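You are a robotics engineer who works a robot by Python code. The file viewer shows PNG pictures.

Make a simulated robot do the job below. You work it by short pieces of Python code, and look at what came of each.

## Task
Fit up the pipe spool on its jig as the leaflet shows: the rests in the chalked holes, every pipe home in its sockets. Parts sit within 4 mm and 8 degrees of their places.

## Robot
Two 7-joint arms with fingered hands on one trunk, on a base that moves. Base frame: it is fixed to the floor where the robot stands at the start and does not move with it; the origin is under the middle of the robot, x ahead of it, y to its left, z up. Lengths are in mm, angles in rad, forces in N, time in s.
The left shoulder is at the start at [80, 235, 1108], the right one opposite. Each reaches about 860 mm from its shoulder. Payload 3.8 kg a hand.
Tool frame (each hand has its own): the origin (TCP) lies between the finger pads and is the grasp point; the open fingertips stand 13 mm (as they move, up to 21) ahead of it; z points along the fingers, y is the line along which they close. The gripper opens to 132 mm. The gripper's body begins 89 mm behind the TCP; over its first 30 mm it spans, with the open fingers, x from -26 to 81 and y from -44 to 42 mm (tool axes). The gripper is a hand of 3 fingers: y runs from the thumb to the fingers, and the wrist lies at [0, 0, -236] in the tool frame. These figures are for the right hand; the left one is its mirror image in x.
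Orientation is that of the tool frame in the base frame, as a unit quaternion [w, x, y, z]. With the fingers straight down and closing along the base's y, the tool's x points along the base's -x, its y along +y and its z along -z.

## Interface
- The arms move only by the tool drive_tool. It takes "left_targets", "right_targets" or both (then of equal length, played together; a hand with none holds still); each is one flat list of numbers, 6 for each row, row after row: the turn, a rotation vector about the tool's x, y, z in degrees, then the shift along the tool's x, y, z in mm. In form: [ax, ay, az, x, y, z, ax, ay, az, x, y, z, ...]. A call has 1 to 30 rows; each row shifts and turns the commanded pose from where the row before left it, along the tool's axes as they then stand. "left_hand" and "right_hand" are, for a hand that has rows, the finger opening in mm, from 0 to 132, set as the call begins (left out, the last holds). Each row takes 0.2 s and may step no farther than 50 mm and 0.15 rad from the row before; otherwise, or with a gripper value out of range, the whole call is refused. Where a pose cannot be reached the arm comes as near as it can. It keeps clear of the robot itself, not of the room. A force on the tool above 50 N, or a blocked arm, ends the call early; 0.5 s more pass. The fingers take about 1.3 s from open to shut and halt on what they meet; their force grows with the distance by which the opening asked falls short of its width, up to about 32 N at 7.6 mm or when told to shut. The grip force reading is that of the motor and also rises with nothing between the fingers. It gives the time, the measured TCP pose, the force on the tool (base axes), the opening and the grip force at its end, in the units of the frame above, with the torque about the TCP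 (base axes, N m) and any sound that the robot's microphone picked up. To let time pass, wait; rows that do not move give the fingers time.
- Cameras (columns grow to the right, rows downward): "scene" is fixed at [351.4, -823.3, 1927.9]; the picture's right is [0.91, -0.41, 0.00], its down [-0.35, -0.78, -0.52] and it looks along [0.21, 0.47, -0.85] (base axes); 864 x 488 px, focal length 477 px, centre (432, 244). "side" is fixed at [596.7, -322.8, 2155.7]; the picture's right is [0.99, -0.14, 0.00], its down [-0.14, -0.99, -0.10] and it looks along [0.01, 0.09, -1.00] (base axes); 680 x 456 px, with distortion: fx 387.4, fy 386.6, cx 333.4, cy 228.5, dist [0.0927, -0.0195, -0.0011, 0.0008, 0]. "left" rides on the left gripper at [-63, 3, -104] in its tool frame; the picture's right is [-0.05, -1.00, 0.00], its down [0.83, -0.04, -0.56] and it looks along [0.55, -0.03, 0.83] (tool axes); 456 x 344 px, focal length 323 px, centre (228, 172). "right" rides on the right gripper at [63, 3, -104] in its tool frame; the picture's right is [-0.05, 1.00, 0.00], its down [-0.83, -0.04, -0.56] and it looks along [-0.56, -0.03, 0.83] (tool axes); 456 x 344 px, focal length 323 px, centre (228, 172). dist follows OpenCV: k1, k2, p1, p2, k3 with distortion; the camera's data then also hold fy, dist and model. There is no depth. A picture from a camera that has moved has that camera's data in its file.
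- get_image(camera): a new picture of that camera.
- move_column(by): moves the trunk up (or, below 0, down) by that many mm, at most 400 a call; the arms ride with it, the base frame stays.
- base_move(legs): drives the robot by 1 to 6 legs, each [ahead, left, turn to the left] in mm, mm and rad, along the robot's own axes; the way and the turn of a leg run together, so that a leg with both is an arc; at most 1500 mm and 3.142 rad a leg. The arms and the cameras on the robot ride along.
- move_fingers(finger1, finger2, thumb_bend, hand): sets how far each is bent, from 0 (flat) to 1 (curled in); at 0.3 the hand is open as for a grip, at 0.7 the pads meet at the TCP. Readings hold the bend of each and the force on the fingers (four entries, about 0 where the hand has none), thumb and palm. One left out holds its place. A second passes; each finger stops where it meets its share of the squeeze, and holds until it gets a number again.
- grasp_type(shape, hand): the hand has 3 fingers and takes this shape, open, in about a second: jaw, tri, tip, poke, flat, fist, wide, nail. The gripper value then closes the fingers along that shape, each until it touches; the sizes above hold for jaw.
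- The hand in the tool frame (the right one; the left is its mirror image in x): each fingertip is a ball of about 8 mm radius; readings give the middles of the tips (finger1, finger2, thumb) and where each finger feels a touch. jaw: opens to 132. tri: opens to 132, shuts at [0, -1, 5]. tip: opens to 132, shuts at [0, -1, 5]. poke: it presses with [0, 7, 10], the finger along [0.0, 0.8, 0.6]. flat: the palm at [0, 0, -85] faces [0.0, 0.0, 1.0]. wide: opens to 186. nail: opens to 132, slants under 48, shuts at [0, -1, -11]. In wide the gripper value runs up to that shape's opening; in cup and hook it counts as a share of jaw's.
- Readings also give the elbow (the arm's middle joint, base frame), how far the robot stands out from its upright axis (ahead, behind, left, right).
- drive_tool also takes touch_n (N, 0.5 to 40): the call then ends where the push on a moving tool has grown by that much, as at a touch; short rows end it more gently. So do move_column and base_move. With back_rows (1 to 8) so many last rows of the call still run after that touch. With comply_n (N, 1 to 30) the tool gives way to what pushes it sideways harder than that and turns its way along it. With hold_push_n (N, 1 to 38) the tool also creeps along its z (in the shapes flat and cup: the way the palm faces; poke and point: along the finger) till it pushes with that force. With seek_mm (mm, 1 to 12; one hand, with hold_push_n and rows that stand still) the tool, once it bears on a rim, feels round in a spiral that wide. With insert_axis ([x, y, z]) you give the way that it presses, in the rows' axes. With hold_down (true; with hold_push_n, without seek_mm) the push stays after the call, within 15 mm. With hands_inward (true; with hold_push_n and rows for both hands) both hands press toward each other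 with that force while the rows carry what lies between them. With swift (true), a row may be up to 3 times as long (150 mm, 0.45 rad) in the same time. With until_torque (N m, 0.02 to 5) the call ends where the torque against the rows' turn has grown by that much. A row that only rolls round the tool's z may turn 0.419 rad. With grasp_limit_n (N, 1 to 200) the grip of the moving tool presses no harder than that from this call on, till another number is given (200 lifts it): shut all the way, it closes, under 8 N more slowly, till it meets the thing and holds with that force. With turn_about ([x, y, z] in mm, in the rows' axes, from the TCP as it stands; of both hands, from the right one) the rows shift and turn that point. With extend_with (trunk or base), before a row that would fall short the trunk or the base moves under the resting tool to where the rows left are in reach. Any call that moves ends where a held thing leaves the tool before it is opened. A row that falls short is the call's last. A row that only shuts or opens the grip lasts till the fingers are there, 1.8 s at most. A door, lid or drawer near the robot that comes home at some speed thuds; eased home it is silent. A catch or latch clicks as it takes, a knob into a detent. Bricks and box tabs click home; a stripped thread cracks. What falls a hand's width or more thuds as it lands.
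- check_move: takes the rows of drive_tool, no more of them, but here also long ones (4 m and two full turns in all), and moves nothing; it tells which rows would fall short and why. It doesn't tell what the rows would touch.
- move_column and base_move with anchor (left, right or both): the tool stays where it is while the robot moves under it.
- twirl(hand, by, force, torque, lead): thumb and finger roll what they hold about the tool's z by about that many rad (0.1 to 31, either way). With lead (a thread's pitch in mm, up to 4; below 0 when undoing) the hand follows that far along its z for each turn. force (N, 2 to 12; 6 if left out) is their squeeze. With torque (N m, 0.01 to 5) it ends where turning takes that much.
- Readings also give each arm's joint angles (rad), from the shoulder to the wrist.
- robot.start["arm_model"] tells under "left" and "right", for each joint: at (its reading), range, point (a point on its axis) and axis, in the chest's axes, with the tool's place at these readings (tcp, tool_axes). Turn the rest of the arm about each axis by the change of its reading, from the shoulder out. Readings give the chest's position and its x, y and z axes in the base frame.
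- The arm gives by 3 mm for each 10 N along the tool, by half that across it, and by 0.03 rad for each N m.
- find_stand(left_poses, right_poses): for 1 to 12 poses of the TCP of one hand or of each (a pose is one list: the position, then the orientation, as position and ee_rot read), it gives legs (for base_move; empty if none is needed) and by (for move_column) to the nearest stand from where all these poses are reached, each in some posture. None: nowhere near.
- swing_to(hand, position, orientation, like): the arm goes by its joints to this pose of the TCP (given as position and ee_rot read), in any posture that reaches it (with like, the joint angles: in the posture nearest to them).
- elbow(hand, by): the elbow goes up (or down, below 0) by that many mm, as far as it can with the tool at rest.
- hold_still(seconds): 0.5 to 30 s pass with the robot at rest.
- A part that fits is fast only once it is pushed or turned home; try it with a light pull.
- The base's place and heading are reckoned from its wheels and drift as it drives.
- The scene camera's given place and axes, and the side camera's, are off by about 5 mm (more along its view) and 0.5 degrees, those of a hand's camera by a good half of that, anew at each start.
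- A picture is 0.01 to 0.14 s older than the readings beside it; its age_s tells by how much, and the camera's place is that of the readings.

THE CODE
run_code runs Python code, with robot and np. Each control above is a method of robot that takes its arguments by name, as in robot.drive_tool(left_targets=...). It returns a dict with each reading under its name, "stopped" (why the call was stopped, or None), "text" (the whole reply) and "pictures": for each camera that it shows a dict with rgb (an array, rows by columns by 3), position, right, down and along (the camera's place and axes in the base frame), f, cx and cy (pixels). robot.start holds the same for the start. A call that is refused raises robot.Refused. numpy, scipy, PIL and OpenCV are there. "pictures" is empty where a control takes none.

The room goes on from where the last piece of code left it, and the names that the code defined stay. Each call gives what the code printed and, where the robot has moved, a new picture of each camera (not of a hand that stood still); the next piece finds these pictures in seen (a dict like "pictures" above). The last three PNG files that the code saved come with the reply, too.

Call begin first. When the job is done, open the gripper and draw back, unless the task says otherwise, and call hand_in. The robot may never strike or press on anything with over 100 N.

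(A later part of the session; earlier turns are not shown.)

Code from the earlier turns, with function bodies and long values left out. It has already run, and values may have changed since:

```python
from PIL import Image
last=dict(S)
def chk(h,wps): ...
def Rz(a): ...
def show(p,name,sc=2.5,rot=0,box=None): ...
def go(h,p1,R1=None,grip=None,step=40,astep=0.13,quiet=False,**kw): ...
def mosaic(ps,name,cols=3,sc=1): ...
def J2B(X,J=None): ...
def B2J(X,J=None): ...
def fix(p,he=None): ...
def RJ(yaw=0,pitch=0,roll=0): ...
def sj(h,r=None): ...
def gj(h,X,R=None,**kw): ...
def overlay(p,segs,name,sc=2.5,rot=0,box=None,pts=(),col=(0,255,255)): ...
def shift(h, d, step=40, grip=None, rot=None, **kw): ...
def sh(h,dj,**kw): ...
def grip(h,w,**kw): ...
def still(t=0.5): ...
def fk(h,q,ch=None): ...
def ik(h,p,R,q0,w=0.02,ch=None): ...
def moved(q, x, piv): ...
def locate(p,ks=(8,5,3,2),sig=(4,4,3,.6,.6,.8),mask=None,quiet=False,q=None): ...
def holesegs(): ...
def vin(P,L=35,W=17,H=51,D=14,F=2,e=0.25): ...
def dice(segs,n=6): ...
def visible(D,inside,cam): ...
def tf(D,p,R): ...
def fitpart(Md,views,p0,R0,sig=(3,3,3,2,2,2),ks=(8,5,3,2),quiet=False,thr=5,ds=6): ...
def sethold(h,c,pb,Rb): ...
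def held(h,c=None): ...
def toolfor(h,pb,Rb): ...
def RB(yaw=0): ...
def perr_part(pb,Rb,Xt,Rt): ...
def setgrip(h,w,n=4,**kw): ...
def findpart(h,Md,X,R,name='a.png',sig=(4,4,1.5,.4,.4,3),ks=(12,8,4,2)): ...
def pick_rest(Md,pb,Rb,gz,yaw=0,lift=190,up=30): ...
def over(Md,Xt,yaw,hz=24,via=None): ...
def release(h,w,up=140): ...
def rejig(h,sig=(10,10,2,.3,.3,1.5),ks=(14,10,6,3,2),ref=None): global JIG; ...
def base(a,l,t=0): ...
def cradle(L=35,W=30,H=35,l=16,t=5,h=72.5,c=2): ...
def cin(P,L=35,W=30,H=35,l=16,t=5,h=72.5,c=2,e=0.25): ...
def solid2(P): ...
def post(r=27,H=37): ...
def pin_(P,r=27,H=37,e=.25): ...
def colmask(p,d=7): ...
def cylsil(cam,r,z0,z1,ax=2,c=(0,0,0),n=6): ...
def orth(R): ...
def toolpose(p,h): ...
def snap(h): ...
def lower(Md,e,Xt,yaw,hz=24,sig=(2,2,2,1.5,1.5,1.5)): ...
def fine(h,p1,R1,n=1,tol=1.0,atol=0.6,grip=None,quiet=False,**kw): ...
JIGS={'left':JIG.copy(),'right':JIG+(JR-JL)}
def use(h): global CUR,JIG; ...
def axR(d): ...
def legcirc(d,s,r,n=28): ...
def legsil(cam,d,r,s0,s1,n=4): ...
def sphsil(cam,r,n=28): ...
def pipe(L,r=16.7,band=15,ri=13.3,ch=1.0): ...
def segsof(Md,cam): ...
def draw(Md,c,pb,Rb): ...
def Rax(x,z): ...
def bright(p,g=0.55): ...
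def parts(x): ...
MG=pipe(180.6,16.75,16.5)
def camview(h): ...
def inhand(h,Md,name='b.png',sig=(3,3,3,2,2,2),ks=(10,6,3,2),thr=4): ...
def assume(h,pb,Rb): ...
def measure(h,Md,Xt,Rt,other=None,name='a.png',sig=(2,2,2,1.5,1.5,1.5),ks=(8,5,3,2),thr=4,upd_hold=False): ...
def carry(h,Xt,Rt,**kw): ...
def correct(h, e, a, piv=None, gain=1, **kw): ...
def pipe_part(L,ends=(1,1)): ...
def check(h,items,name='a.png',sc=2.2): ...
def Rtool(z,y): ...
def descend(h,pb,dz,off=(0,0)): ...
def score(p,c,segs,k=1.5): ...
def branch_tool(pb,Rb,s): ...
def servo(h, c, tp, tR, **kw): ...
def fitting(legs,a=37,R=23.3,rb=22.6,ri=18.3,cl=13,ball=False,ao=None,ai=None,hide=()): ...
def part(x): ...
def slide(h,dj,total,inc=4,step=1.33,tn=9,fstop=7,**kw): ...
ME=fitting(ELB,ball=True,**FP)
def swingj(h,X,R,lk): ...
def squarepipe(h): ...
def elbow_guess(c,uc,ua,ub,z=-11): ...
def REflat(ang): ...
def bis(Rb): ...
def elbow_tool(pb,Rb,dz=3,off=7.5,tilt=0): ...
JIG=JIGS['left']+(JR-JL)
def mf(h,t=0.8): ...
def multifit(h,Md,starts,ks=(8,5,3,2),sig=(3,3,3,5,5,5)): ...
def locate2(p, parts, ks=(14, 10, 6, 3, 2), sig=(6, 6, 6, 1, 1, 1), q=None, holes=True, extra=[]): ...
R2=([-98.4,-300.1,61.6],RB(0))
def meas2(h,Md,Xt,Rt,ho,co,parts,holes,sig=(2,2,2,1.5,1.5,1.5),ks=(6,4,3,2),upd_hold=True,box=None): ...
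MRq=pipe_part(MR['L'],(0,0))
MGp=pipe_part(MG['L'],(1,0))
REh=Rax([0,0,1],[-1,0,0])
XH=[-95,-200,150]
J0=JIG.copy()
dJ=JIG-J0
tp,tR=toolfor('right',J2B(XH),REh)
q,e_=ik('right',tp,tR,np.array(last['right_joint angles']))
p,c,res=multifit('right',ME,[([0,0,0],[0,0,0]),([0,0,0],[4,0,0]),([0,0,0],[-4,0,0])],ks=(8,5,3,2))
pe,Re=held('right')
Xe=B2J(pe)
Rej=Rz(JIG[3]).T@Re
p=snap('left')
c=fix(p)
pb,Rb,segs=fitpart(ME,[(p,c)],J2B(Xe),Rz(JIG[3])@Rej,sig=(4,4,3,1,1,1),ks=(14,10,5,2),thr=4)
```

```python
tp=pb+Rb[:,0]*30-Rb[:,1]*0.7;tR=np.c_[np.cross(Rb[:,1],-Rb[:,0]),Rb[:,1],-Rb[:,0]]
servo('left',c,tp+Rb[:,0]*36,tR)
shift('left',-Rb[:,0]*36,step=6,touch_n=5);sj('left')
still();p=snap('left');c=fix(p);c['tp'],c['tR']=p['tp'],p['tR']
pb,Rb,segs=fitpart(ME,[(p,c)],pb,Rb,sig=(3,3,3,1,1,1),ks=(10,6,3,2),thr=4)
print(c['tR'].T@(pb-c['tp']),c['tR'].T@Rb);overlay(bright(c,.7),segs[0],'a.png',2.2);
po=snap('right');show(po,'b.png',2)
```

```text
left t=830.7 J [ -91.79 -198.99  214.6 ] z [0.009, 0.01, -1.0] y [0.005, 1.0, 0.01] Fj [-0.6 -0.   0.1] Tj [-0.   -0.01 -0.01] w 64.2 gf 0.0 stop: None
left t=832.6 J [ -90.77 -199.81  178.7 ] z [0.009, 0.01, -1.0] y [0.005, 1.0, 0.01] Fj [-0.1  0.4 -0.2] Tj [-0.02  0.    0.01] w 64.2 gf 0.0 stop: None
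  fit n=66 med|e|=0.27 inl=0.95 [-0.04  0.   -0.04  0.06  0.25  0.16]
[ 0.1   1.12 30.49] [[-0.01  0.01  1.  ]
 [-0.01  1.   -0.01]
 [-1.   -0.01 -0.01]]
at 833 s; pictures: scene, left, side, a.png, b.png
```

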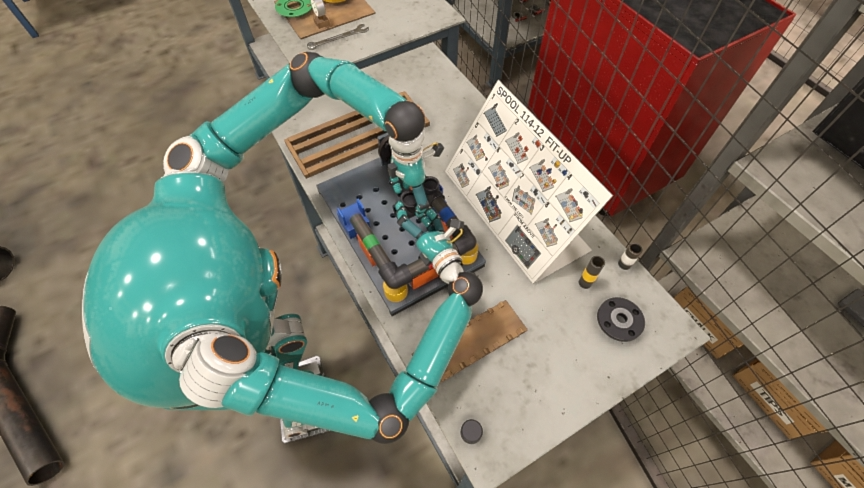

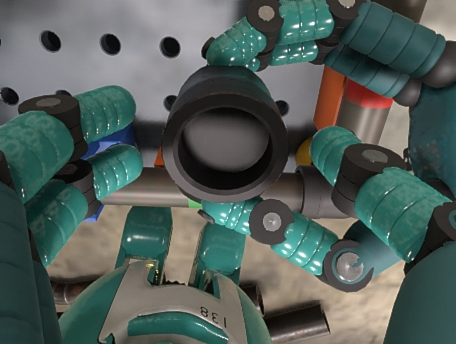

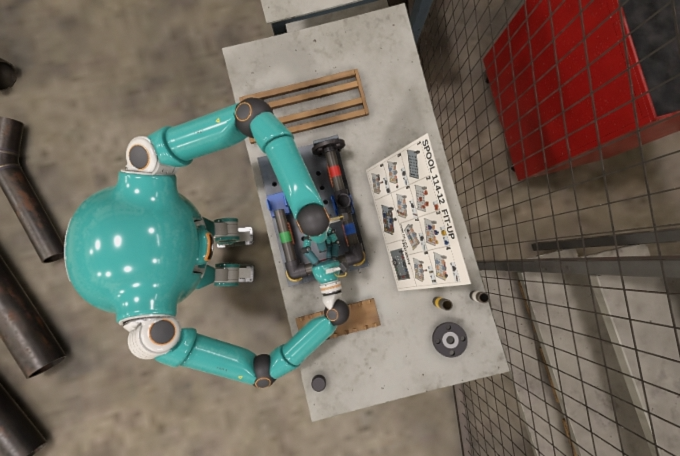

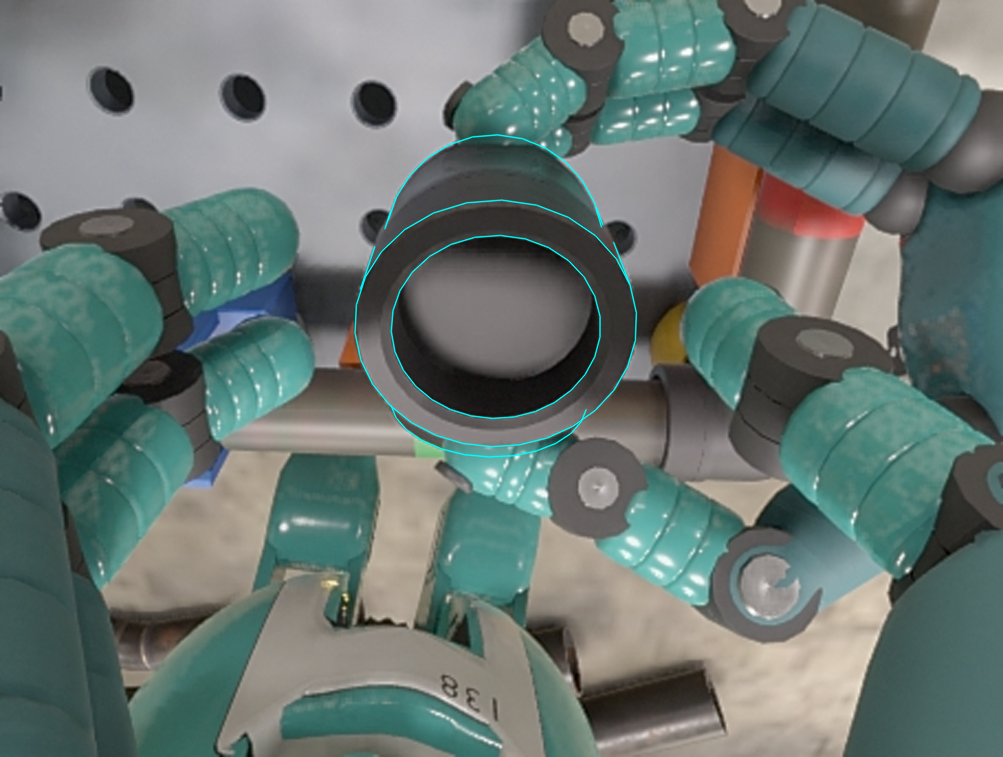

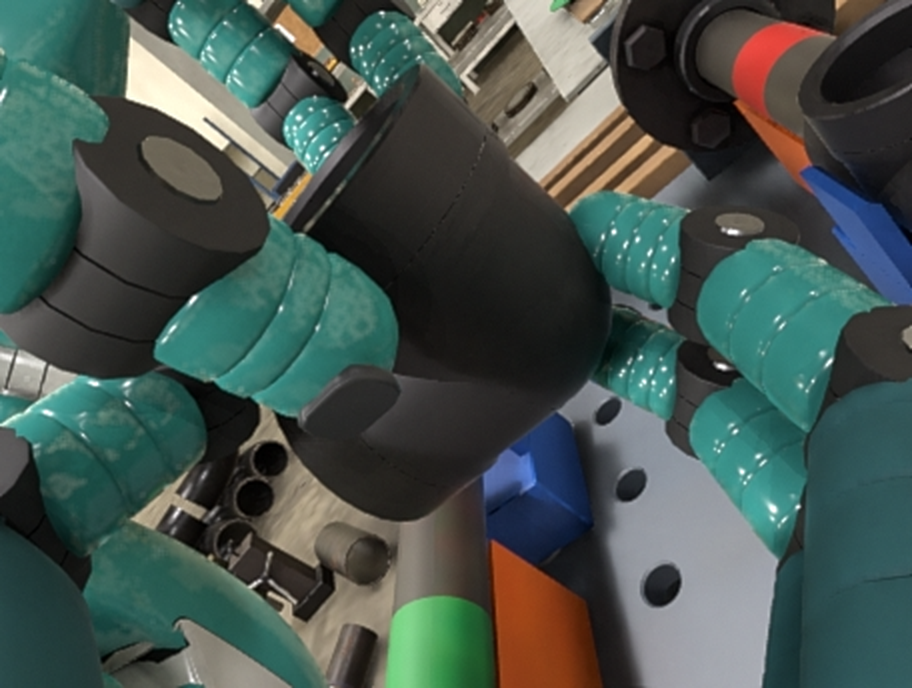

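```python
grip('left',0);sethold('left',c,pb,Rb);setgrip('left',0,n=3);print(last['left_finger forces'],last['left_fingertips']);sj('right')
assert min(last['left_finger forces'][0],last['left_finger forces'][1])>5 and last['left_finger forces'][4]>15
setgrip('right',72,n=5)
sh('right',[0,-50,0],step=10,touch_n=6);sh('right',[0,-110,35])
inhand('left',ME);sj('left')
```

```text
left t=835.3 J [ -90.74 -199.51  178.4 ] z [0.009, 0.01, -1.0] y [0.007, 1.0, 0.01] Fj [ 1.6 -1.  -0.4] Tj [ 0.01 -0.06 -0.05] w 39.6 gf 32.0 stop: None
   tips [[-12.8, 26.8, 5.1], [11.9, 27.7, 5.4], [0.1, -27.8, 2.6]] [14.1, 15.1, 0.1, 0.1, 30.3, 0.0]
  in hand [ 0.1   1.12 30.49] [[-0.009, 0.011, 1.0], [-0.009, 1.0, -0.011], [-1.0, -0.009, -0.009]]
left t=836.0 J [ -90.92 -199.39  178.6 ] z [0.009, 0.01, -1.0] y [0.007, 1.0, 0.01] Fj [ 2.3 -2.5 -0.2] Tj [-0.02 -0.02 -0.05] w 39.6 gf 32.1 stop: None
[14.2, 15.0, 0.1, 0.1, 30.2, 0.1] [[-12.8, 26.8, 5.1], [11.9, 27.7, 5.4], [0.1, -27.8, 2.6]]
right t=836.0 J [ -97.55 -202.87  151.  ] z [-0.002, 1.0, 0.008] y [0.732, 0.007, -0.682] Fj [-2.4  1.  -3. ] Tj [-0.06 -0.06  0.08] w 47.2 gf 31.6 stop: None
right t=838.3 J [ -97.17 -203.02  150.9 ] z [0.003, 1.0, 0.007] y [0.731, 0.003, -0.683] Fj [-1.2 -0.4  0.1] Tj [-0.01 -0.02 -0.03] w 71.7 gf 0.0 stop: None
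right t=840.8 J [ -96.75 -252.47  153.  ] z [0.005, 1.0, 0.006] y [0.729, 0.001, -0.684] Fj [-0.9  0.   0.4] Tj [-0.03 -0.02  0.03] w 71.8 gf 0.1 stop: None
right t=841.9 J [ -96.05 -363.43  187.8 ] z [0.003, 1.0, 0.008] y [0.73, 0.004, -0.683] Fj [-0.5 -0.5 -0.6] Tj [ 0.    0.01 -0.02] w 71.8 gf 0.1 stop: None
  fit n=67 med|e|=0.20 inl=0.81 [-0.    0.05 -0.05 -0.04  0.31 -0.06]
  in hand [ 0.66  1.46 30.69] [[0.013, 0.013, 1.0], [0.01, 1.0, -0.013], [-1.0, 0.011, 0.013]]
left t=842.4 J [ -91.76 -199.7   178.3 ] z [0.009, 0.01, -1.0] y [0.005, 1.0, 0.01] Fj [ 0.1 -0.8 -0.7] Tj [-0.01 -0.05  0.  ] w 40.0 gf 22.6 stop: None
at 842 s; pictures: scene, right, left, side, b.png
```

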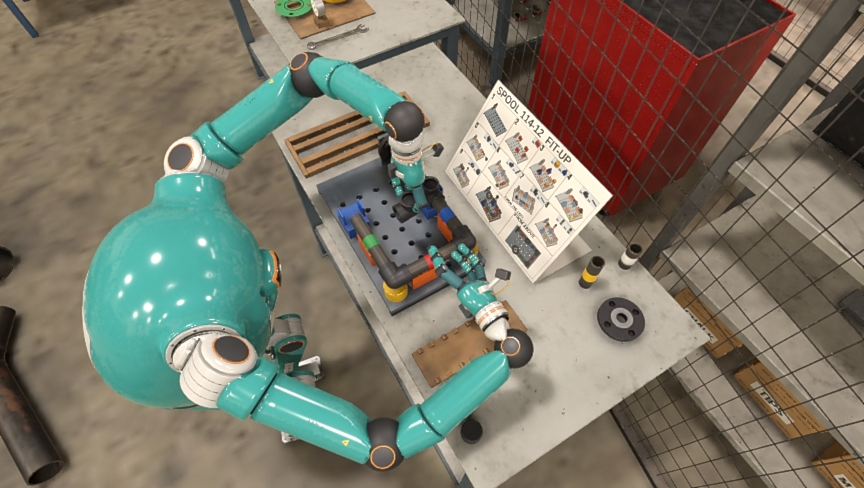

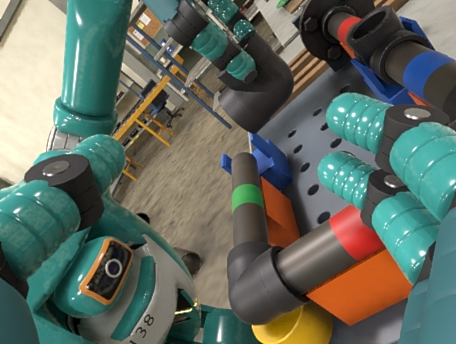

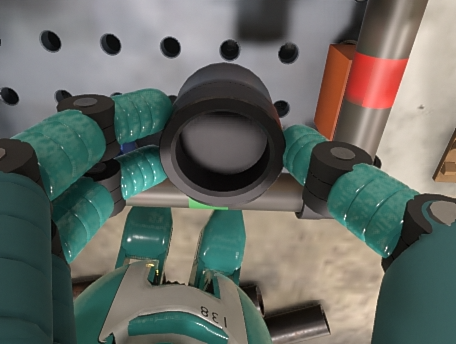

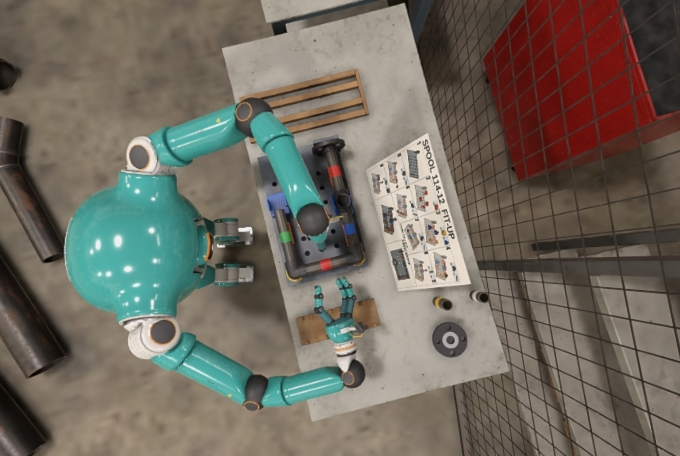

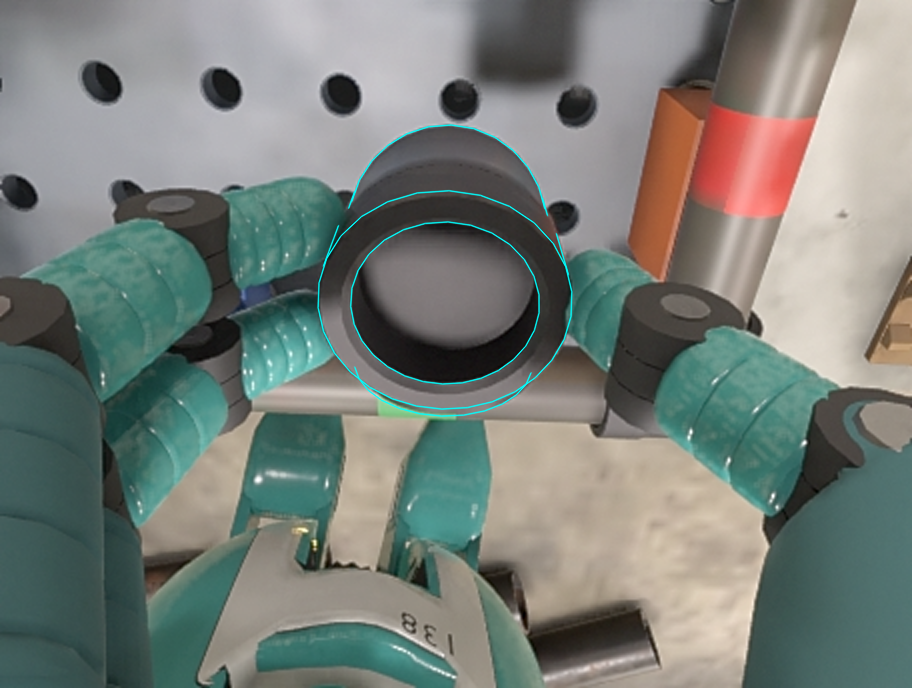

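```python
REup=Rax([0,0,1],[0,-1,0])
carry('left',[-130,-170,135],REup);print(last['left_joint angles'])
still();p=snap('left');c=locate(p);po=snap('right')
q0=fix(po);q0['position']=J2B(B2J(q0['position'],JIGS['right']));Rd=Rz(JIG[3]-JIGS['right'][3])
for k in('right','down','along'):q0[k]=Rd@np.array(q0[k])
G1_=([-199.8,-187.5,62],RB(-90));E2_=([-198.8,-300.2,61.8],REflat(45.4))
co=locate2(po,[(MGp,*G1_),(MRq,*R2),(ME,*E2_)],q=q0,holes=[(0,4),(0,3),(1,3),(2,3),(0,2),(1,2)])
pb,Rb,segs=fitpart(ME,[(p,c),(po,co)],*held('left',c),sig=(2,2,2,1.5,1.5,3),ks=(8,5,3,2),thr=4)
print(perr_part(pb,Rb,[-130,-170,135],REup),c['tR'].T@(pb-c['tp']),c['tR'].T@Rb)
Image.fromarray(np.hstack([overlay(bright(c,.7),list(segs[0])+holesegs(),None,2),overlay(bright(co,.7),list(segs[1])+co['segs'],None,2)])).save('a.png')
```

```text
left t=846.1 J [-128.45 -168.64  167.3 ] z [-0.014, -0.012, -1.0] y [-1.0, 0.015, 0.013] Fj [-0.5  0.6 -0.1] Tj [0.01 0.02 0.  ] w 38.9 gf 22.2 stop: None
[2.407, 0.92, -1.508, 1.655, -1.059, 1.58, 1.426]
  fit n=75 med|e|=0.26 inl=0.89 [-0.34  0.37  0.58  0.08  0.02  0.21]
  fit n=253 med|e|=0.40 inl=0.90 [ 4.97  1.28 -2.35 -0.17  0.82  0.61]
  fit n=172 med|e|=0.34 inl=0.88 [-0.01  0.09 -0.01  0.11  0.16  0.  ]
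(array([-1.43,  1.12,  1.29]), array([-0.03, -0.05,  3.55])) [ 0.94  0.83 31.38] [[ 0.01  0.07  1.  ]
 [ 0.01  1.   -0.07]
 [-1.    0.01  0.01]]
at 847 s; pictures: scene, left, side, a.png
```

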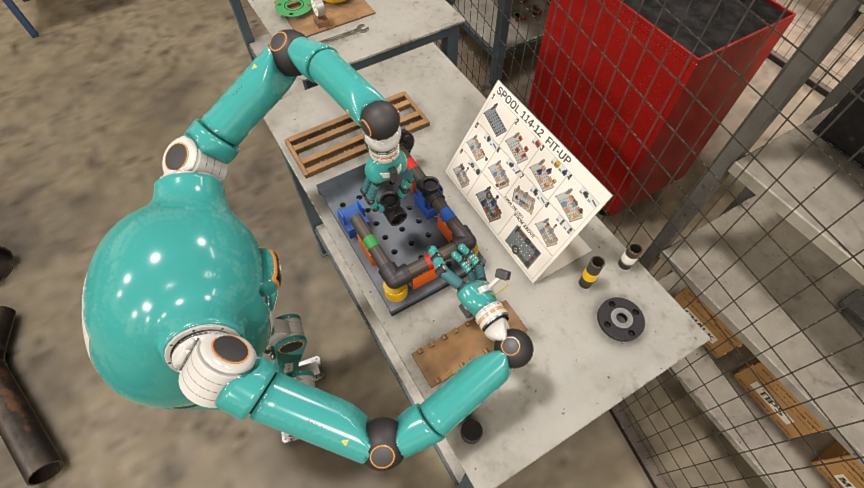

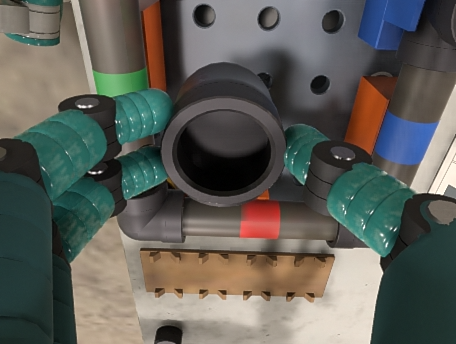

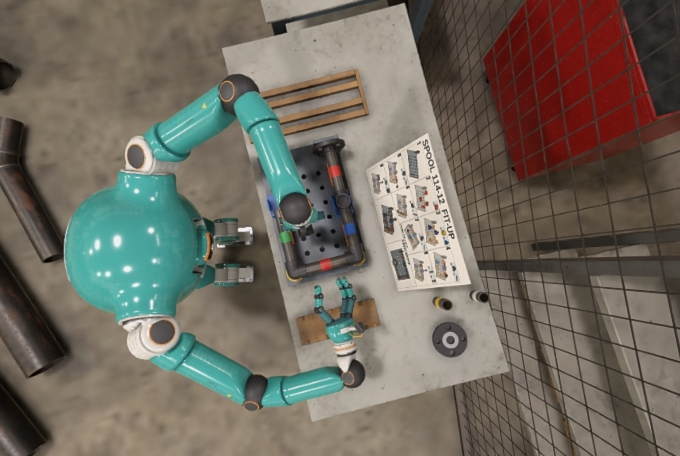

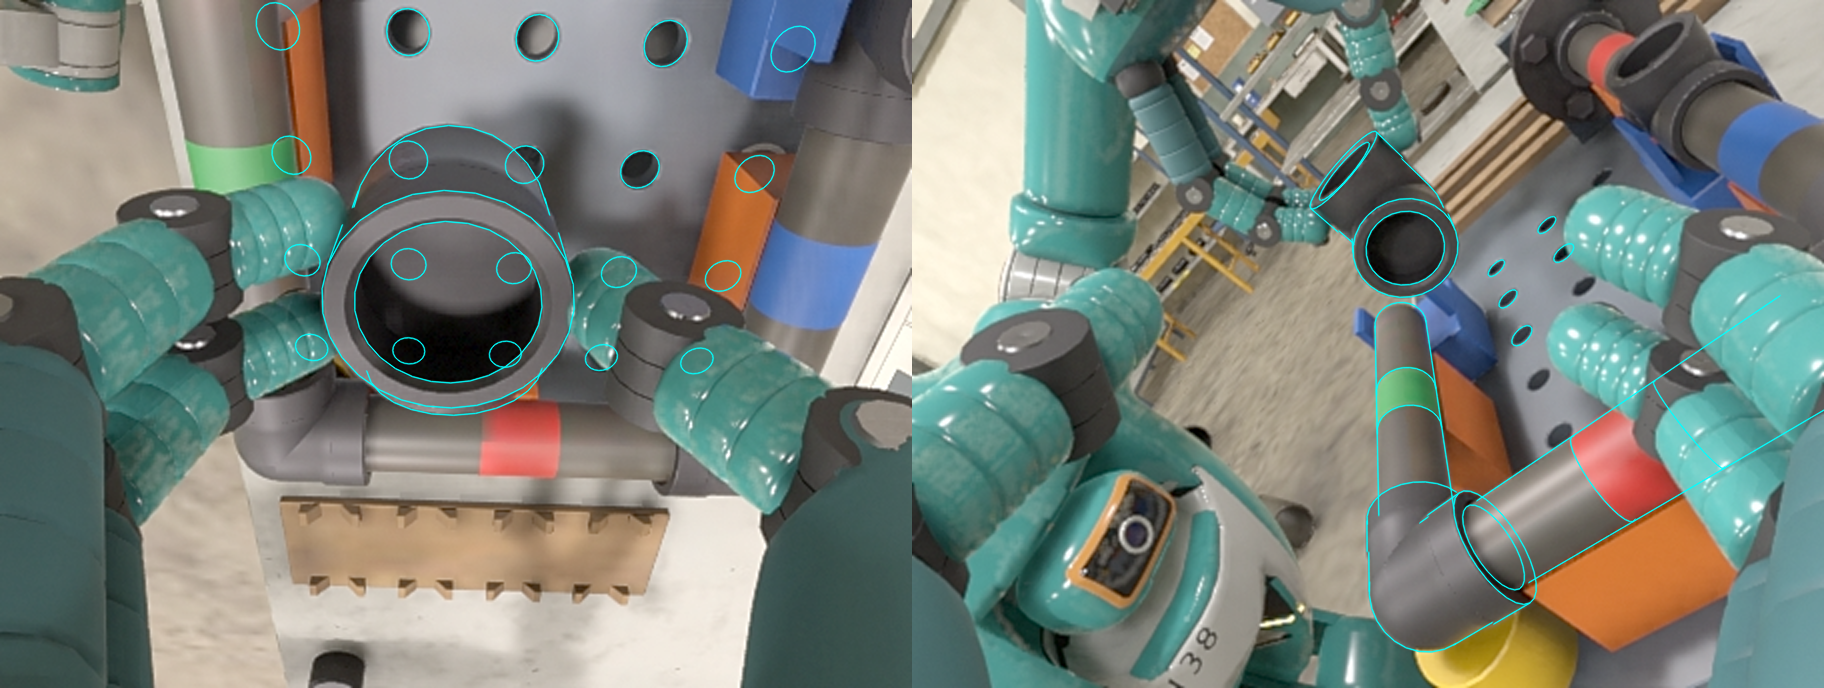

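```python
sethold('left',c,pb,Rb)
carry('left',[-200,-54,125],REup);print(last['left_joint angles'])
PARTS=[(MGp,*G1_),(ME,*E2_)];HO=[(0,3),(1,3),(2,3),(0,2),(1,2),(3,3),(2,2)]
still();po=snap('right');q0={k:co[k] for k in co if k not in('rgb','_f','_m','segs')};q0['rgb']=po['rgb'];co=locate2(po,PARTS,q=q0,holes=HO)
e,a,c,pb,Rb,co=meas2('left',ME,[-200,-54,125],REup,'right',co,PARTS,HO)
correct('left',e*[1,1,0],a,piv=pb)
sh('left',[0,0,-(125+e[2]-100)],step=8,touch_n=4)
e,a,c,pb,Rb,co=meas2('left',ME,[-200,-54,100],REup,'right',co,PARTS,HO)
```

```text
in hand [ 0.94  0.83 31.38] [[0.011, 0.073, 0.997], [0.012, 0.997, -0.073], [-1.0, 0.013, 0.01]]
left t=847.9 J [-199.56  -53.94  154.8 ] z [-0.008, -0.012, -1.0] y [-0.998, 0.07, 0.007] Fj [-0.3 -0.4  0.3] Tj [0.03 0.01 0.  ] w 38.8 gf 22.7 stop: None
[2.393, 1.316, -1.447, 2.147, -1.021, 1.564, 1.475]
  fit n=239 med|e|=0.31 inl=0.93 [ 0.48 -0.1  -0.59  0.01  0.29 -0.03]
  fit n=244 med|e|=0.32 inl=0.93 [-0.06  0.03 -0.03  0.    0.02 -0.05]
  fit n=162 med|e|=0.28 inl=0.90 [-0.06  0.01  0.02 -0.01  0.11  0.37]
  off target [-1.4   1.35 -0.28] deg [0.08 0.88 1.86] holes 14
  in hand [ 0.75  1.21 30.76] [[0.01, 0.1, 0.995], [0.002, 0.995, -0.1], [-1.0, 0.003, 0.01]]
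left t=849.4 J [-198.36  -53.07  156.1 ] z [0.0, -0.013, -1.0] y [-0.995, 0.097, -0.001] Fj [-0.2  0.6  0. ] Tj [ 0.06 -0.01  0.02] w 38.8 gf 21.9 stop: None
left t=850.8 J [-198.    -53.51  131.8 ] z [-0.001, -0.014, -1.0] y [-0.995, 0.097, 0.0] Fj [-0.1  0.2 -0.4] Tj [ 0.03 -0.02  0.01] w 38.8 gf 22.8 stop: None
  fit n=242 med|e|=0.28 inl=0.93 [-0.2   0.13 -0.13 -0.    0.01 -0.01]
  fit n=163 med|e|=0.26 inl=0.91 [-0.03  0.01  0.03 -0.17 -0.    0.01]
  off target [-0.01  0.2  -0.11] deg [-0.39  0.12 -0.12] holes 13
  in hand [ 0.57  1.22 30.59] [[0.007, 0.095, 0.995], [0.002, 0.995, -0.095], [-1.0, 0.003, 0.007]]
at 851 s; pictures: scene, left, side, a.png
```

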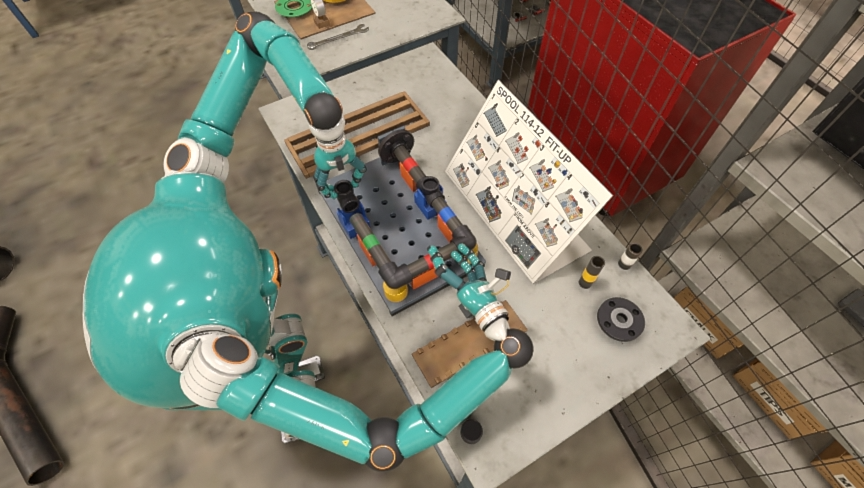

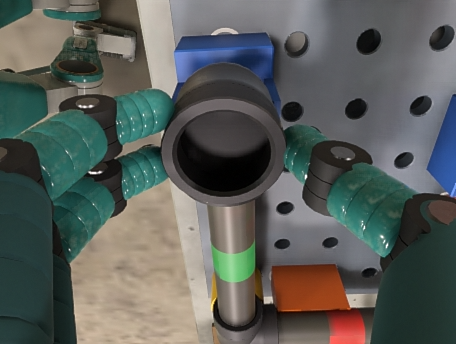

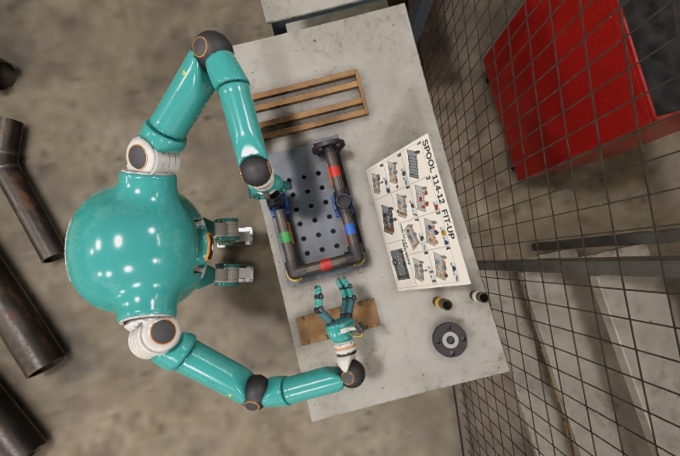

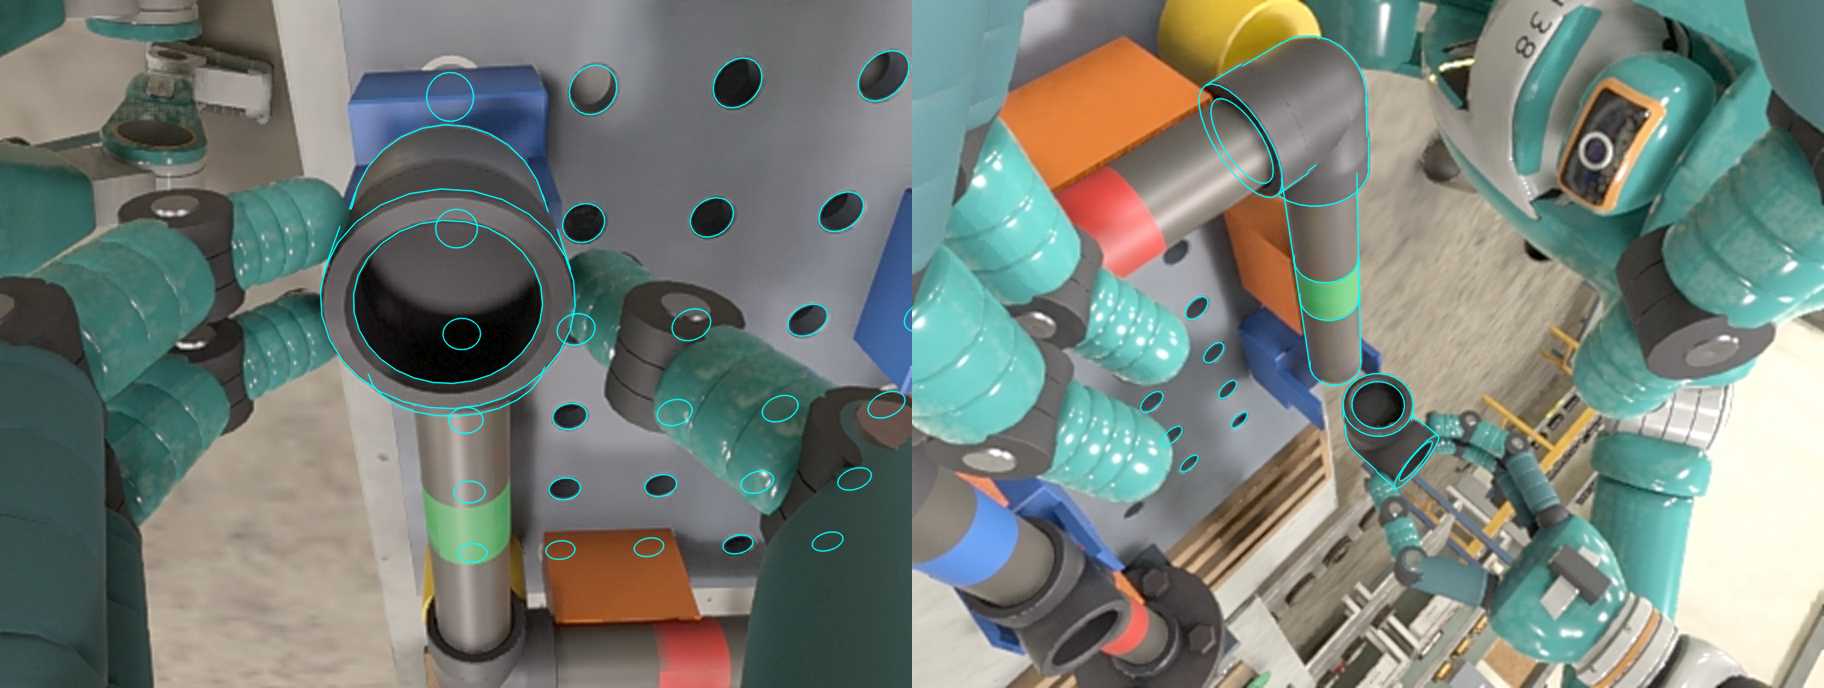

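```python
sh('left',[0,0,-35],step=3,touch_n=3,ok=True)
e,a,c,pb,Rb,co=meas2('left',ME,[-200,-54,65],REup,'right',co,PARTS,HO);print(mf('left'))
pr,Rr,_=fitpart(MGp,[(snap('left'),c),(snap('right'),co)],J2B(G1_[0]),G1_[1],sig=(2,2,.7,.5,.5,.5),ks=(6,4,3,2),thr=4);print('pipe end',B2J(pr-Rr[:,0]*90.3),'mouth',B2J(pb+Rb[:,2]*36.3))
```

```text
left t=854.2 J [-197.76  -54.04   94.5 ] z [-0.001, -0.014, -1.0] y [-0.995, 0.097, 0.0] Fj [ 0.2 -0.2  1.3] Tj [ 0.02 -0.01  0.04] w 38.7 gf 22.5 stop: None
  fit n=246 med|e|=0.28 inl=0.94 [-0.14  0.18 -0.13  0.   -0.01  0.01]
  fit n=145 med|e|=0.42 inl=0.80 [-0.02  0.11  0.08  0.06 -0.01 -0.11]
  off target [ 0.24 -0.15  0.23] deg [-0.58  0.45 -0.33] holes 14
  in hand [ 0.62  1.34 30.54] [[0.005, 0.092, 0.996], [-0.001, 0.996, -0.092], [-1.0, -0.0, 0.005]]
[-0.22 -0.09  0.03]
  fit n=117 med|e|=0.26 inl=0.91 [ 0.02 -0.4  -0.1   0.22  0.03  0.04]
pipe end [-200.22  -97.54   62.26] mouth [-199.96  -90.44   65.59]
at 856 s; pictures: scene, left, side, a.png
```

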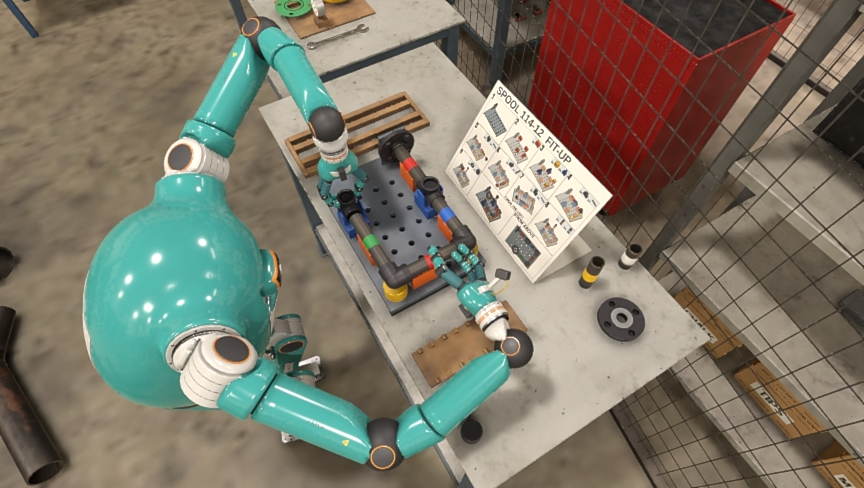

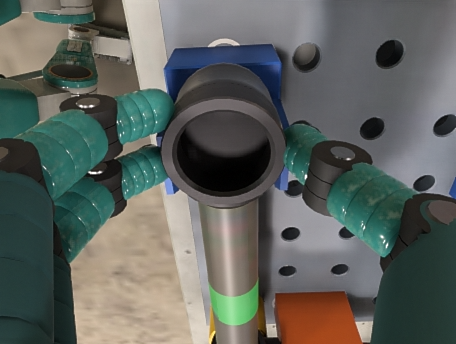

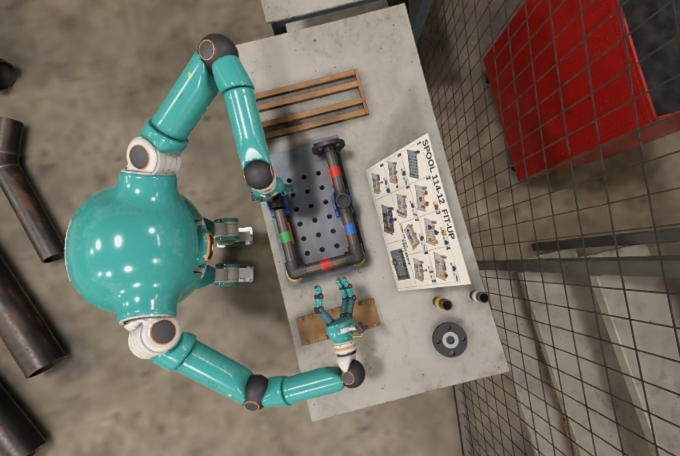

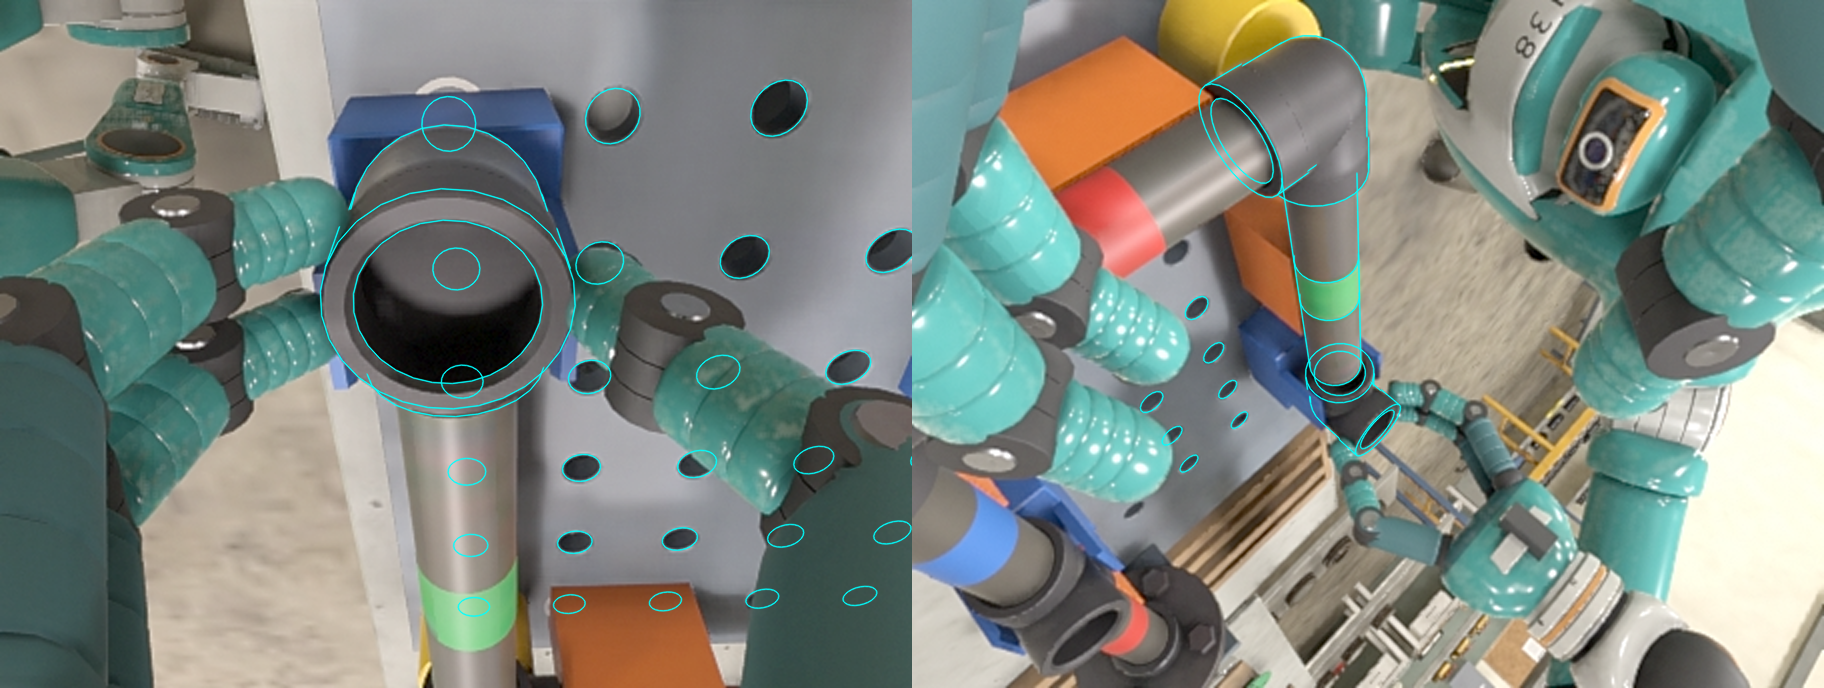

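```python
correct('left',[0.2,0,0],[-0.5,0.3,-0.2],piv=pb)
sh('left',[0,0,-3.3],step=0.6,touch_n=2,ok=True);print(mf('left'))
e,a,c,pb,Rb,co=meas2('left',ME,[-200,-54,62],REup,'right',co,PARTS,HO)
if abs(e[2])<0.8 and abs(e[0])<0.8:
    for k in range(6):
        sh('left',[0,-3,0],step=1,touch_n=3,ok=True);f=mf('left',0.5);print('   ',f)
        if f[1]>2:break
    PARTS=[(pipe_part(MG['L'],(0,0)),*G1_),(ME,*E2_)]
    e,a,c,pb,Rb,co=meas2('left',ME,[-200,-75,62],REup,'right',co,PARTS,HO)
```

```text
left t=856.2 J [-197.92  -54.53   94.8 ] z [0.005, -0.006, -1.0] y [-0.995, 0.097, -0.006] Fj [-0.6  0.1 -0.8] Tj [ 0.04 -0.    0.02] w 38.7 gf 22.3 stop: None
left t=857.5 J [-197.88  -55.13   93.2 ] z [0.002, -0.006, -1.0] y [-0.995, 0.097, -0.003] Fj [0.5 0.3 0.1] Tj [ 0.02 -0.02 -0.01] w 38.7 gf 22.6 stop: None
[ 0.26  0.04 -0.28]
  fit n=243 med|e|=0.28 inl=0.94 [-0.07  0.11 -0.15  0.01  0.    0.02]
  fit n=128 med|e|=0.52 inl=0.78 [ 0.04  0.16  0.08  0.25 -0.05 -0.47]
  off target [ 0.12 -0.9  -0.03] deg [ 0.57 -0.2  -2.27] holes 15
  in hand [ 1.12  1.27 30.98] [[0.018, 0.058, 0.998], [0.003, 0.998, -0.058], [-1.0, 0.004, 0.018]]
left t=859.7 J [-197.73  -57.36   92.3 ] z [0.002, -0.006, -1.0] y [-0.995, 0.097, -0.003] Fj [-0.2  1.2  0.2] Tj [ 0.02 -0.04  0.  ] w 38.7 gf 22.5 stop: None
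    [-0.07  0.15  0.13]
left t=861.0 J [-198.49  -60.6    92.3 ] z [0.002, -0.006, -1.0] y [-0.995, 0.097, -0.003] Fj [ 0.1  1.3 -1. ] Tj [-0.01  0.01  0.03] w 38.5 gf 22.1 stop: None
    [-0.03  0.4   0.13]
left t=862.3 J [-198.74  -62.79   92.3 ] z [0.002, -0.006, -1.0] y [-0.995, 0.097, -0.003] Fj [ 0.3  0.8 -0.3] Tj [ 0.01 -0.03 -0.01] w 38.5 gf 22.5 stop: None
    [0.33 0.27 0.13]
left t=864.2 J [-198.86  -67.5    94.1 ] z [0.005, -0.006, -1.0] y [-0.995, 0.097, -0.006] Fj [ 1.5  0.5 -0.3] Tj [ 0.04 -0.02  0.02] w 38.5 gf 22.7 stop: None
    [ 0.88  0.21 -0.02]
left t=865.8 J [-199.05  -69.19   93.1 ] z [0.002, -0.006, -1.0] y [-0.995, 0.097, -0.003] Fj [-0.1 -1.  -1.4] Tj [-0.02 -0.03  0.01] w 38.5 gf 22.3 stop: None
    [-0.1   0.45  0.  ]
left t=867.4 J [-198.86  -72.93   94.4 ] z [0.002, -0.006, -1.0] y [-0.995, 0.097, -0.003] Fj [ 0.6  0.  -0.5] Tj [ 0.04 -0.03  0.  ] w 38.2 gf 22.9 stop: None
    [0.28 0.09 0.19]
  fit n=225 med|e|=0.30 inl=0.93 [ 0.04 -0.05  0.12 -0.01 -0.02  0.02]
  fit n=148 med|e|=0.41 inl=0.87 [ 0.06 -0.01 -0.1   0.33 -0.09  0.17]
  off target [-0.2   2.53 -0.02] deg [ 1.07 -0.31 -2.52] holes 13
  in hand [ 1.09  1.26 31.1 ] [[0.027, 0.054, 0.998], [0.004, 0.999, -0.054], [-1.0, 0.005, 0.027]]
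at 868 s; pictures: scene, left, side, a.png
```

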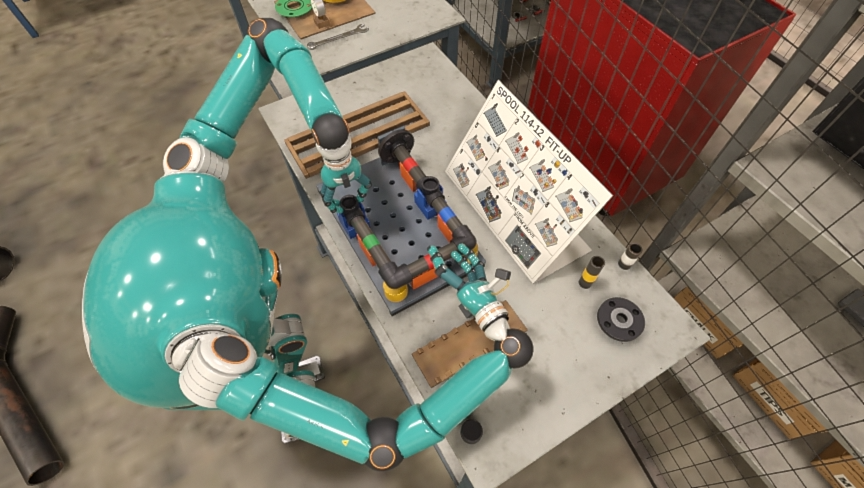

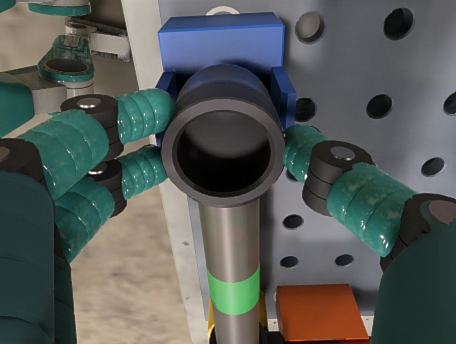

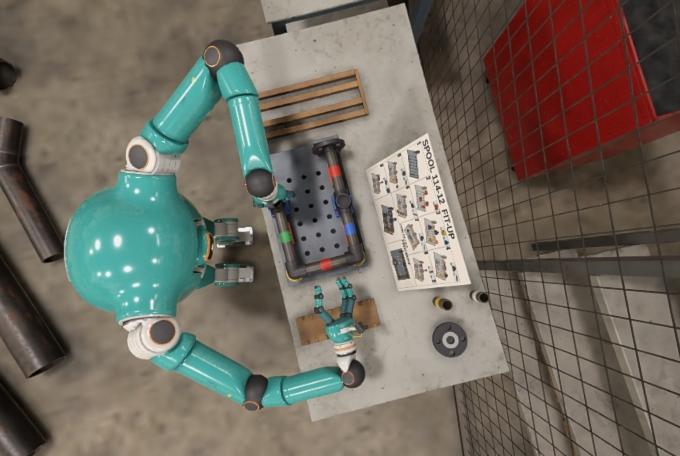

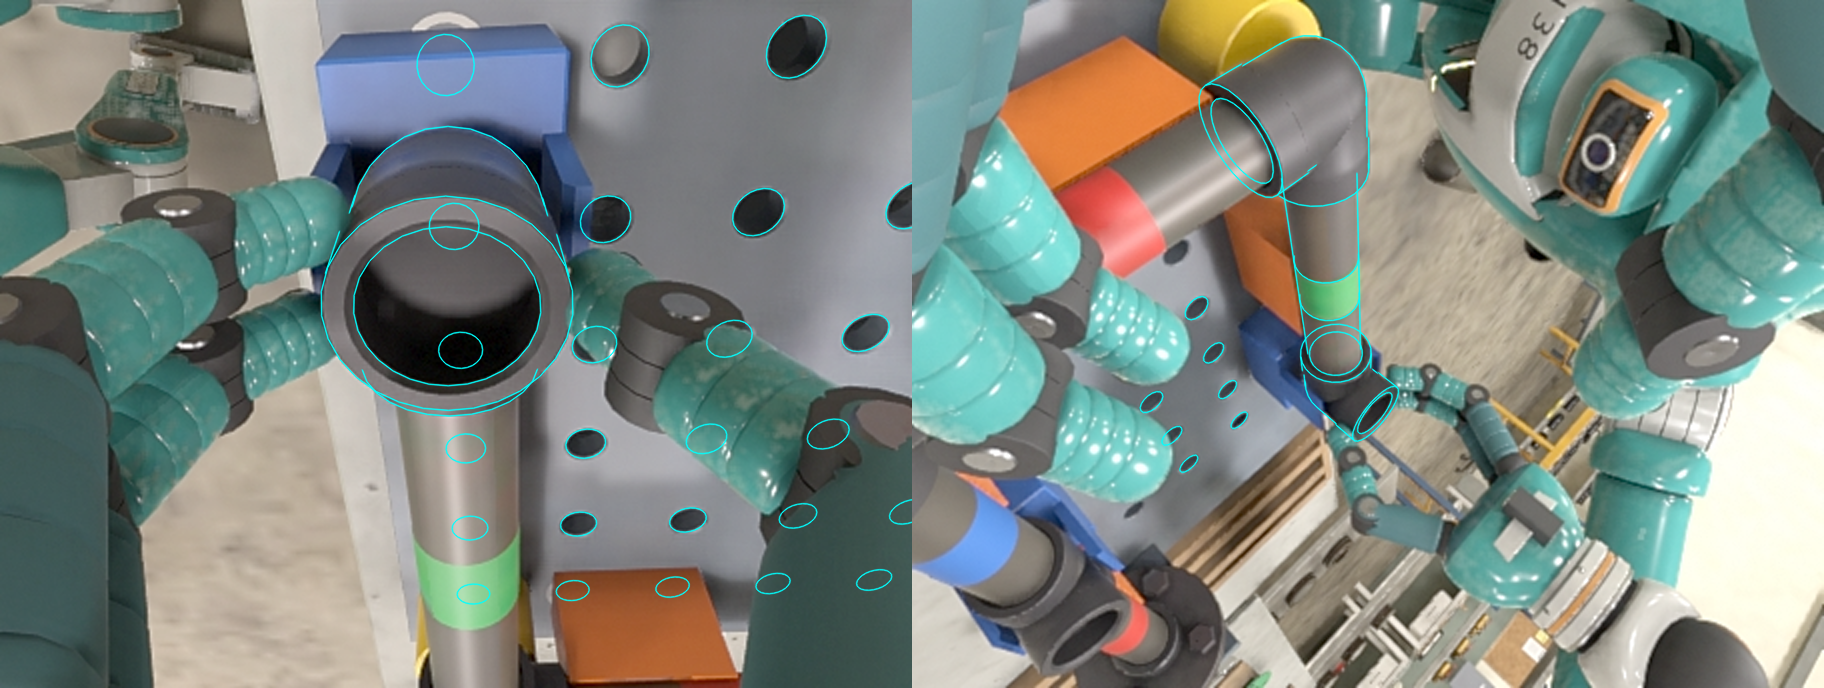

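```python
for k in range(4):
    sh('left',[0,-0.8,0],touch_n=3,ok=True);f=mf('left',0.6);print('   ',f)
    if f[1]>1.2:break
sh('left',[0,0,-0.6],touch_n=3,ok=True);print(mf('left'))
e,a,c,pb,Rb,co=meas2('left',ME,[-200,-75,62],REup,'right',co,PARTS,HO)
```

```text
left t=869.0 J [-198.92  -73.43   94.  ] z [0.002, -0.006, -1.0] y [-0.995, 0.097, -0.003] Fj [0.4 0.6 0.1] Tj [ 0.03  0.01 -0.02] w 38.2 gf 21.9 stop: None
    [ 0.32  0.46 -0.19]
left t=870.2 J [-199.03  -73.52   93.2 ] z [0.005, -0.006, -1.0] y [-0.995, 0.097, -0.006] Fj [1.1 0.8 0.3] Tj [-0.01 -0.01 -0.01] w 38.2 gf 22.2 stop: None
    [ 0.22  0.5  -0.12]
left t=871.5 J [-198.59  -74.07   93.2 ] z [0.002, -0.006, -1.0] y [-0.995, 0.097, -0.003] Fj [-0.6  1.7 -0.8] Tj [-0.01  0.01  0.01] w 38.2 gf 22.4 stop: None
    [-0.52  2.17  0.13]
left t=872.6 J [-197.32  -75.32   91.8 ] z [0.002, -0.006, -1.0] y [-0.995, 0.095, -0.003] Fj [0.3 3.9 0.2] Tj [ 0.06 -0.01  0.05] w 38.5 gf 31.4 stop: None
[0.59 2.96 0.17]
  fit n=229 med|e|=0.28 inl=0.91 [-0.05  0.2   0.15 -0.   -0.01  0.02]
  fit n=150 med|e|=0.43 inl=0.86 [ 0.07  0.01 -0.02  0.08 -0.15  0.2 ]
  off target [-0.36  0.36 -0.03] deg [ 0.86 -0.62 -2.3 ] holes 12
  in hand [ 1.15  1.41 30.6 ] [[0.024, 0.057, 0.998], [0.009, 0.998, -0.057], [-1.0, 0.011, 0.024]]
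at 874 s; pictures: scene, side, a.png
```

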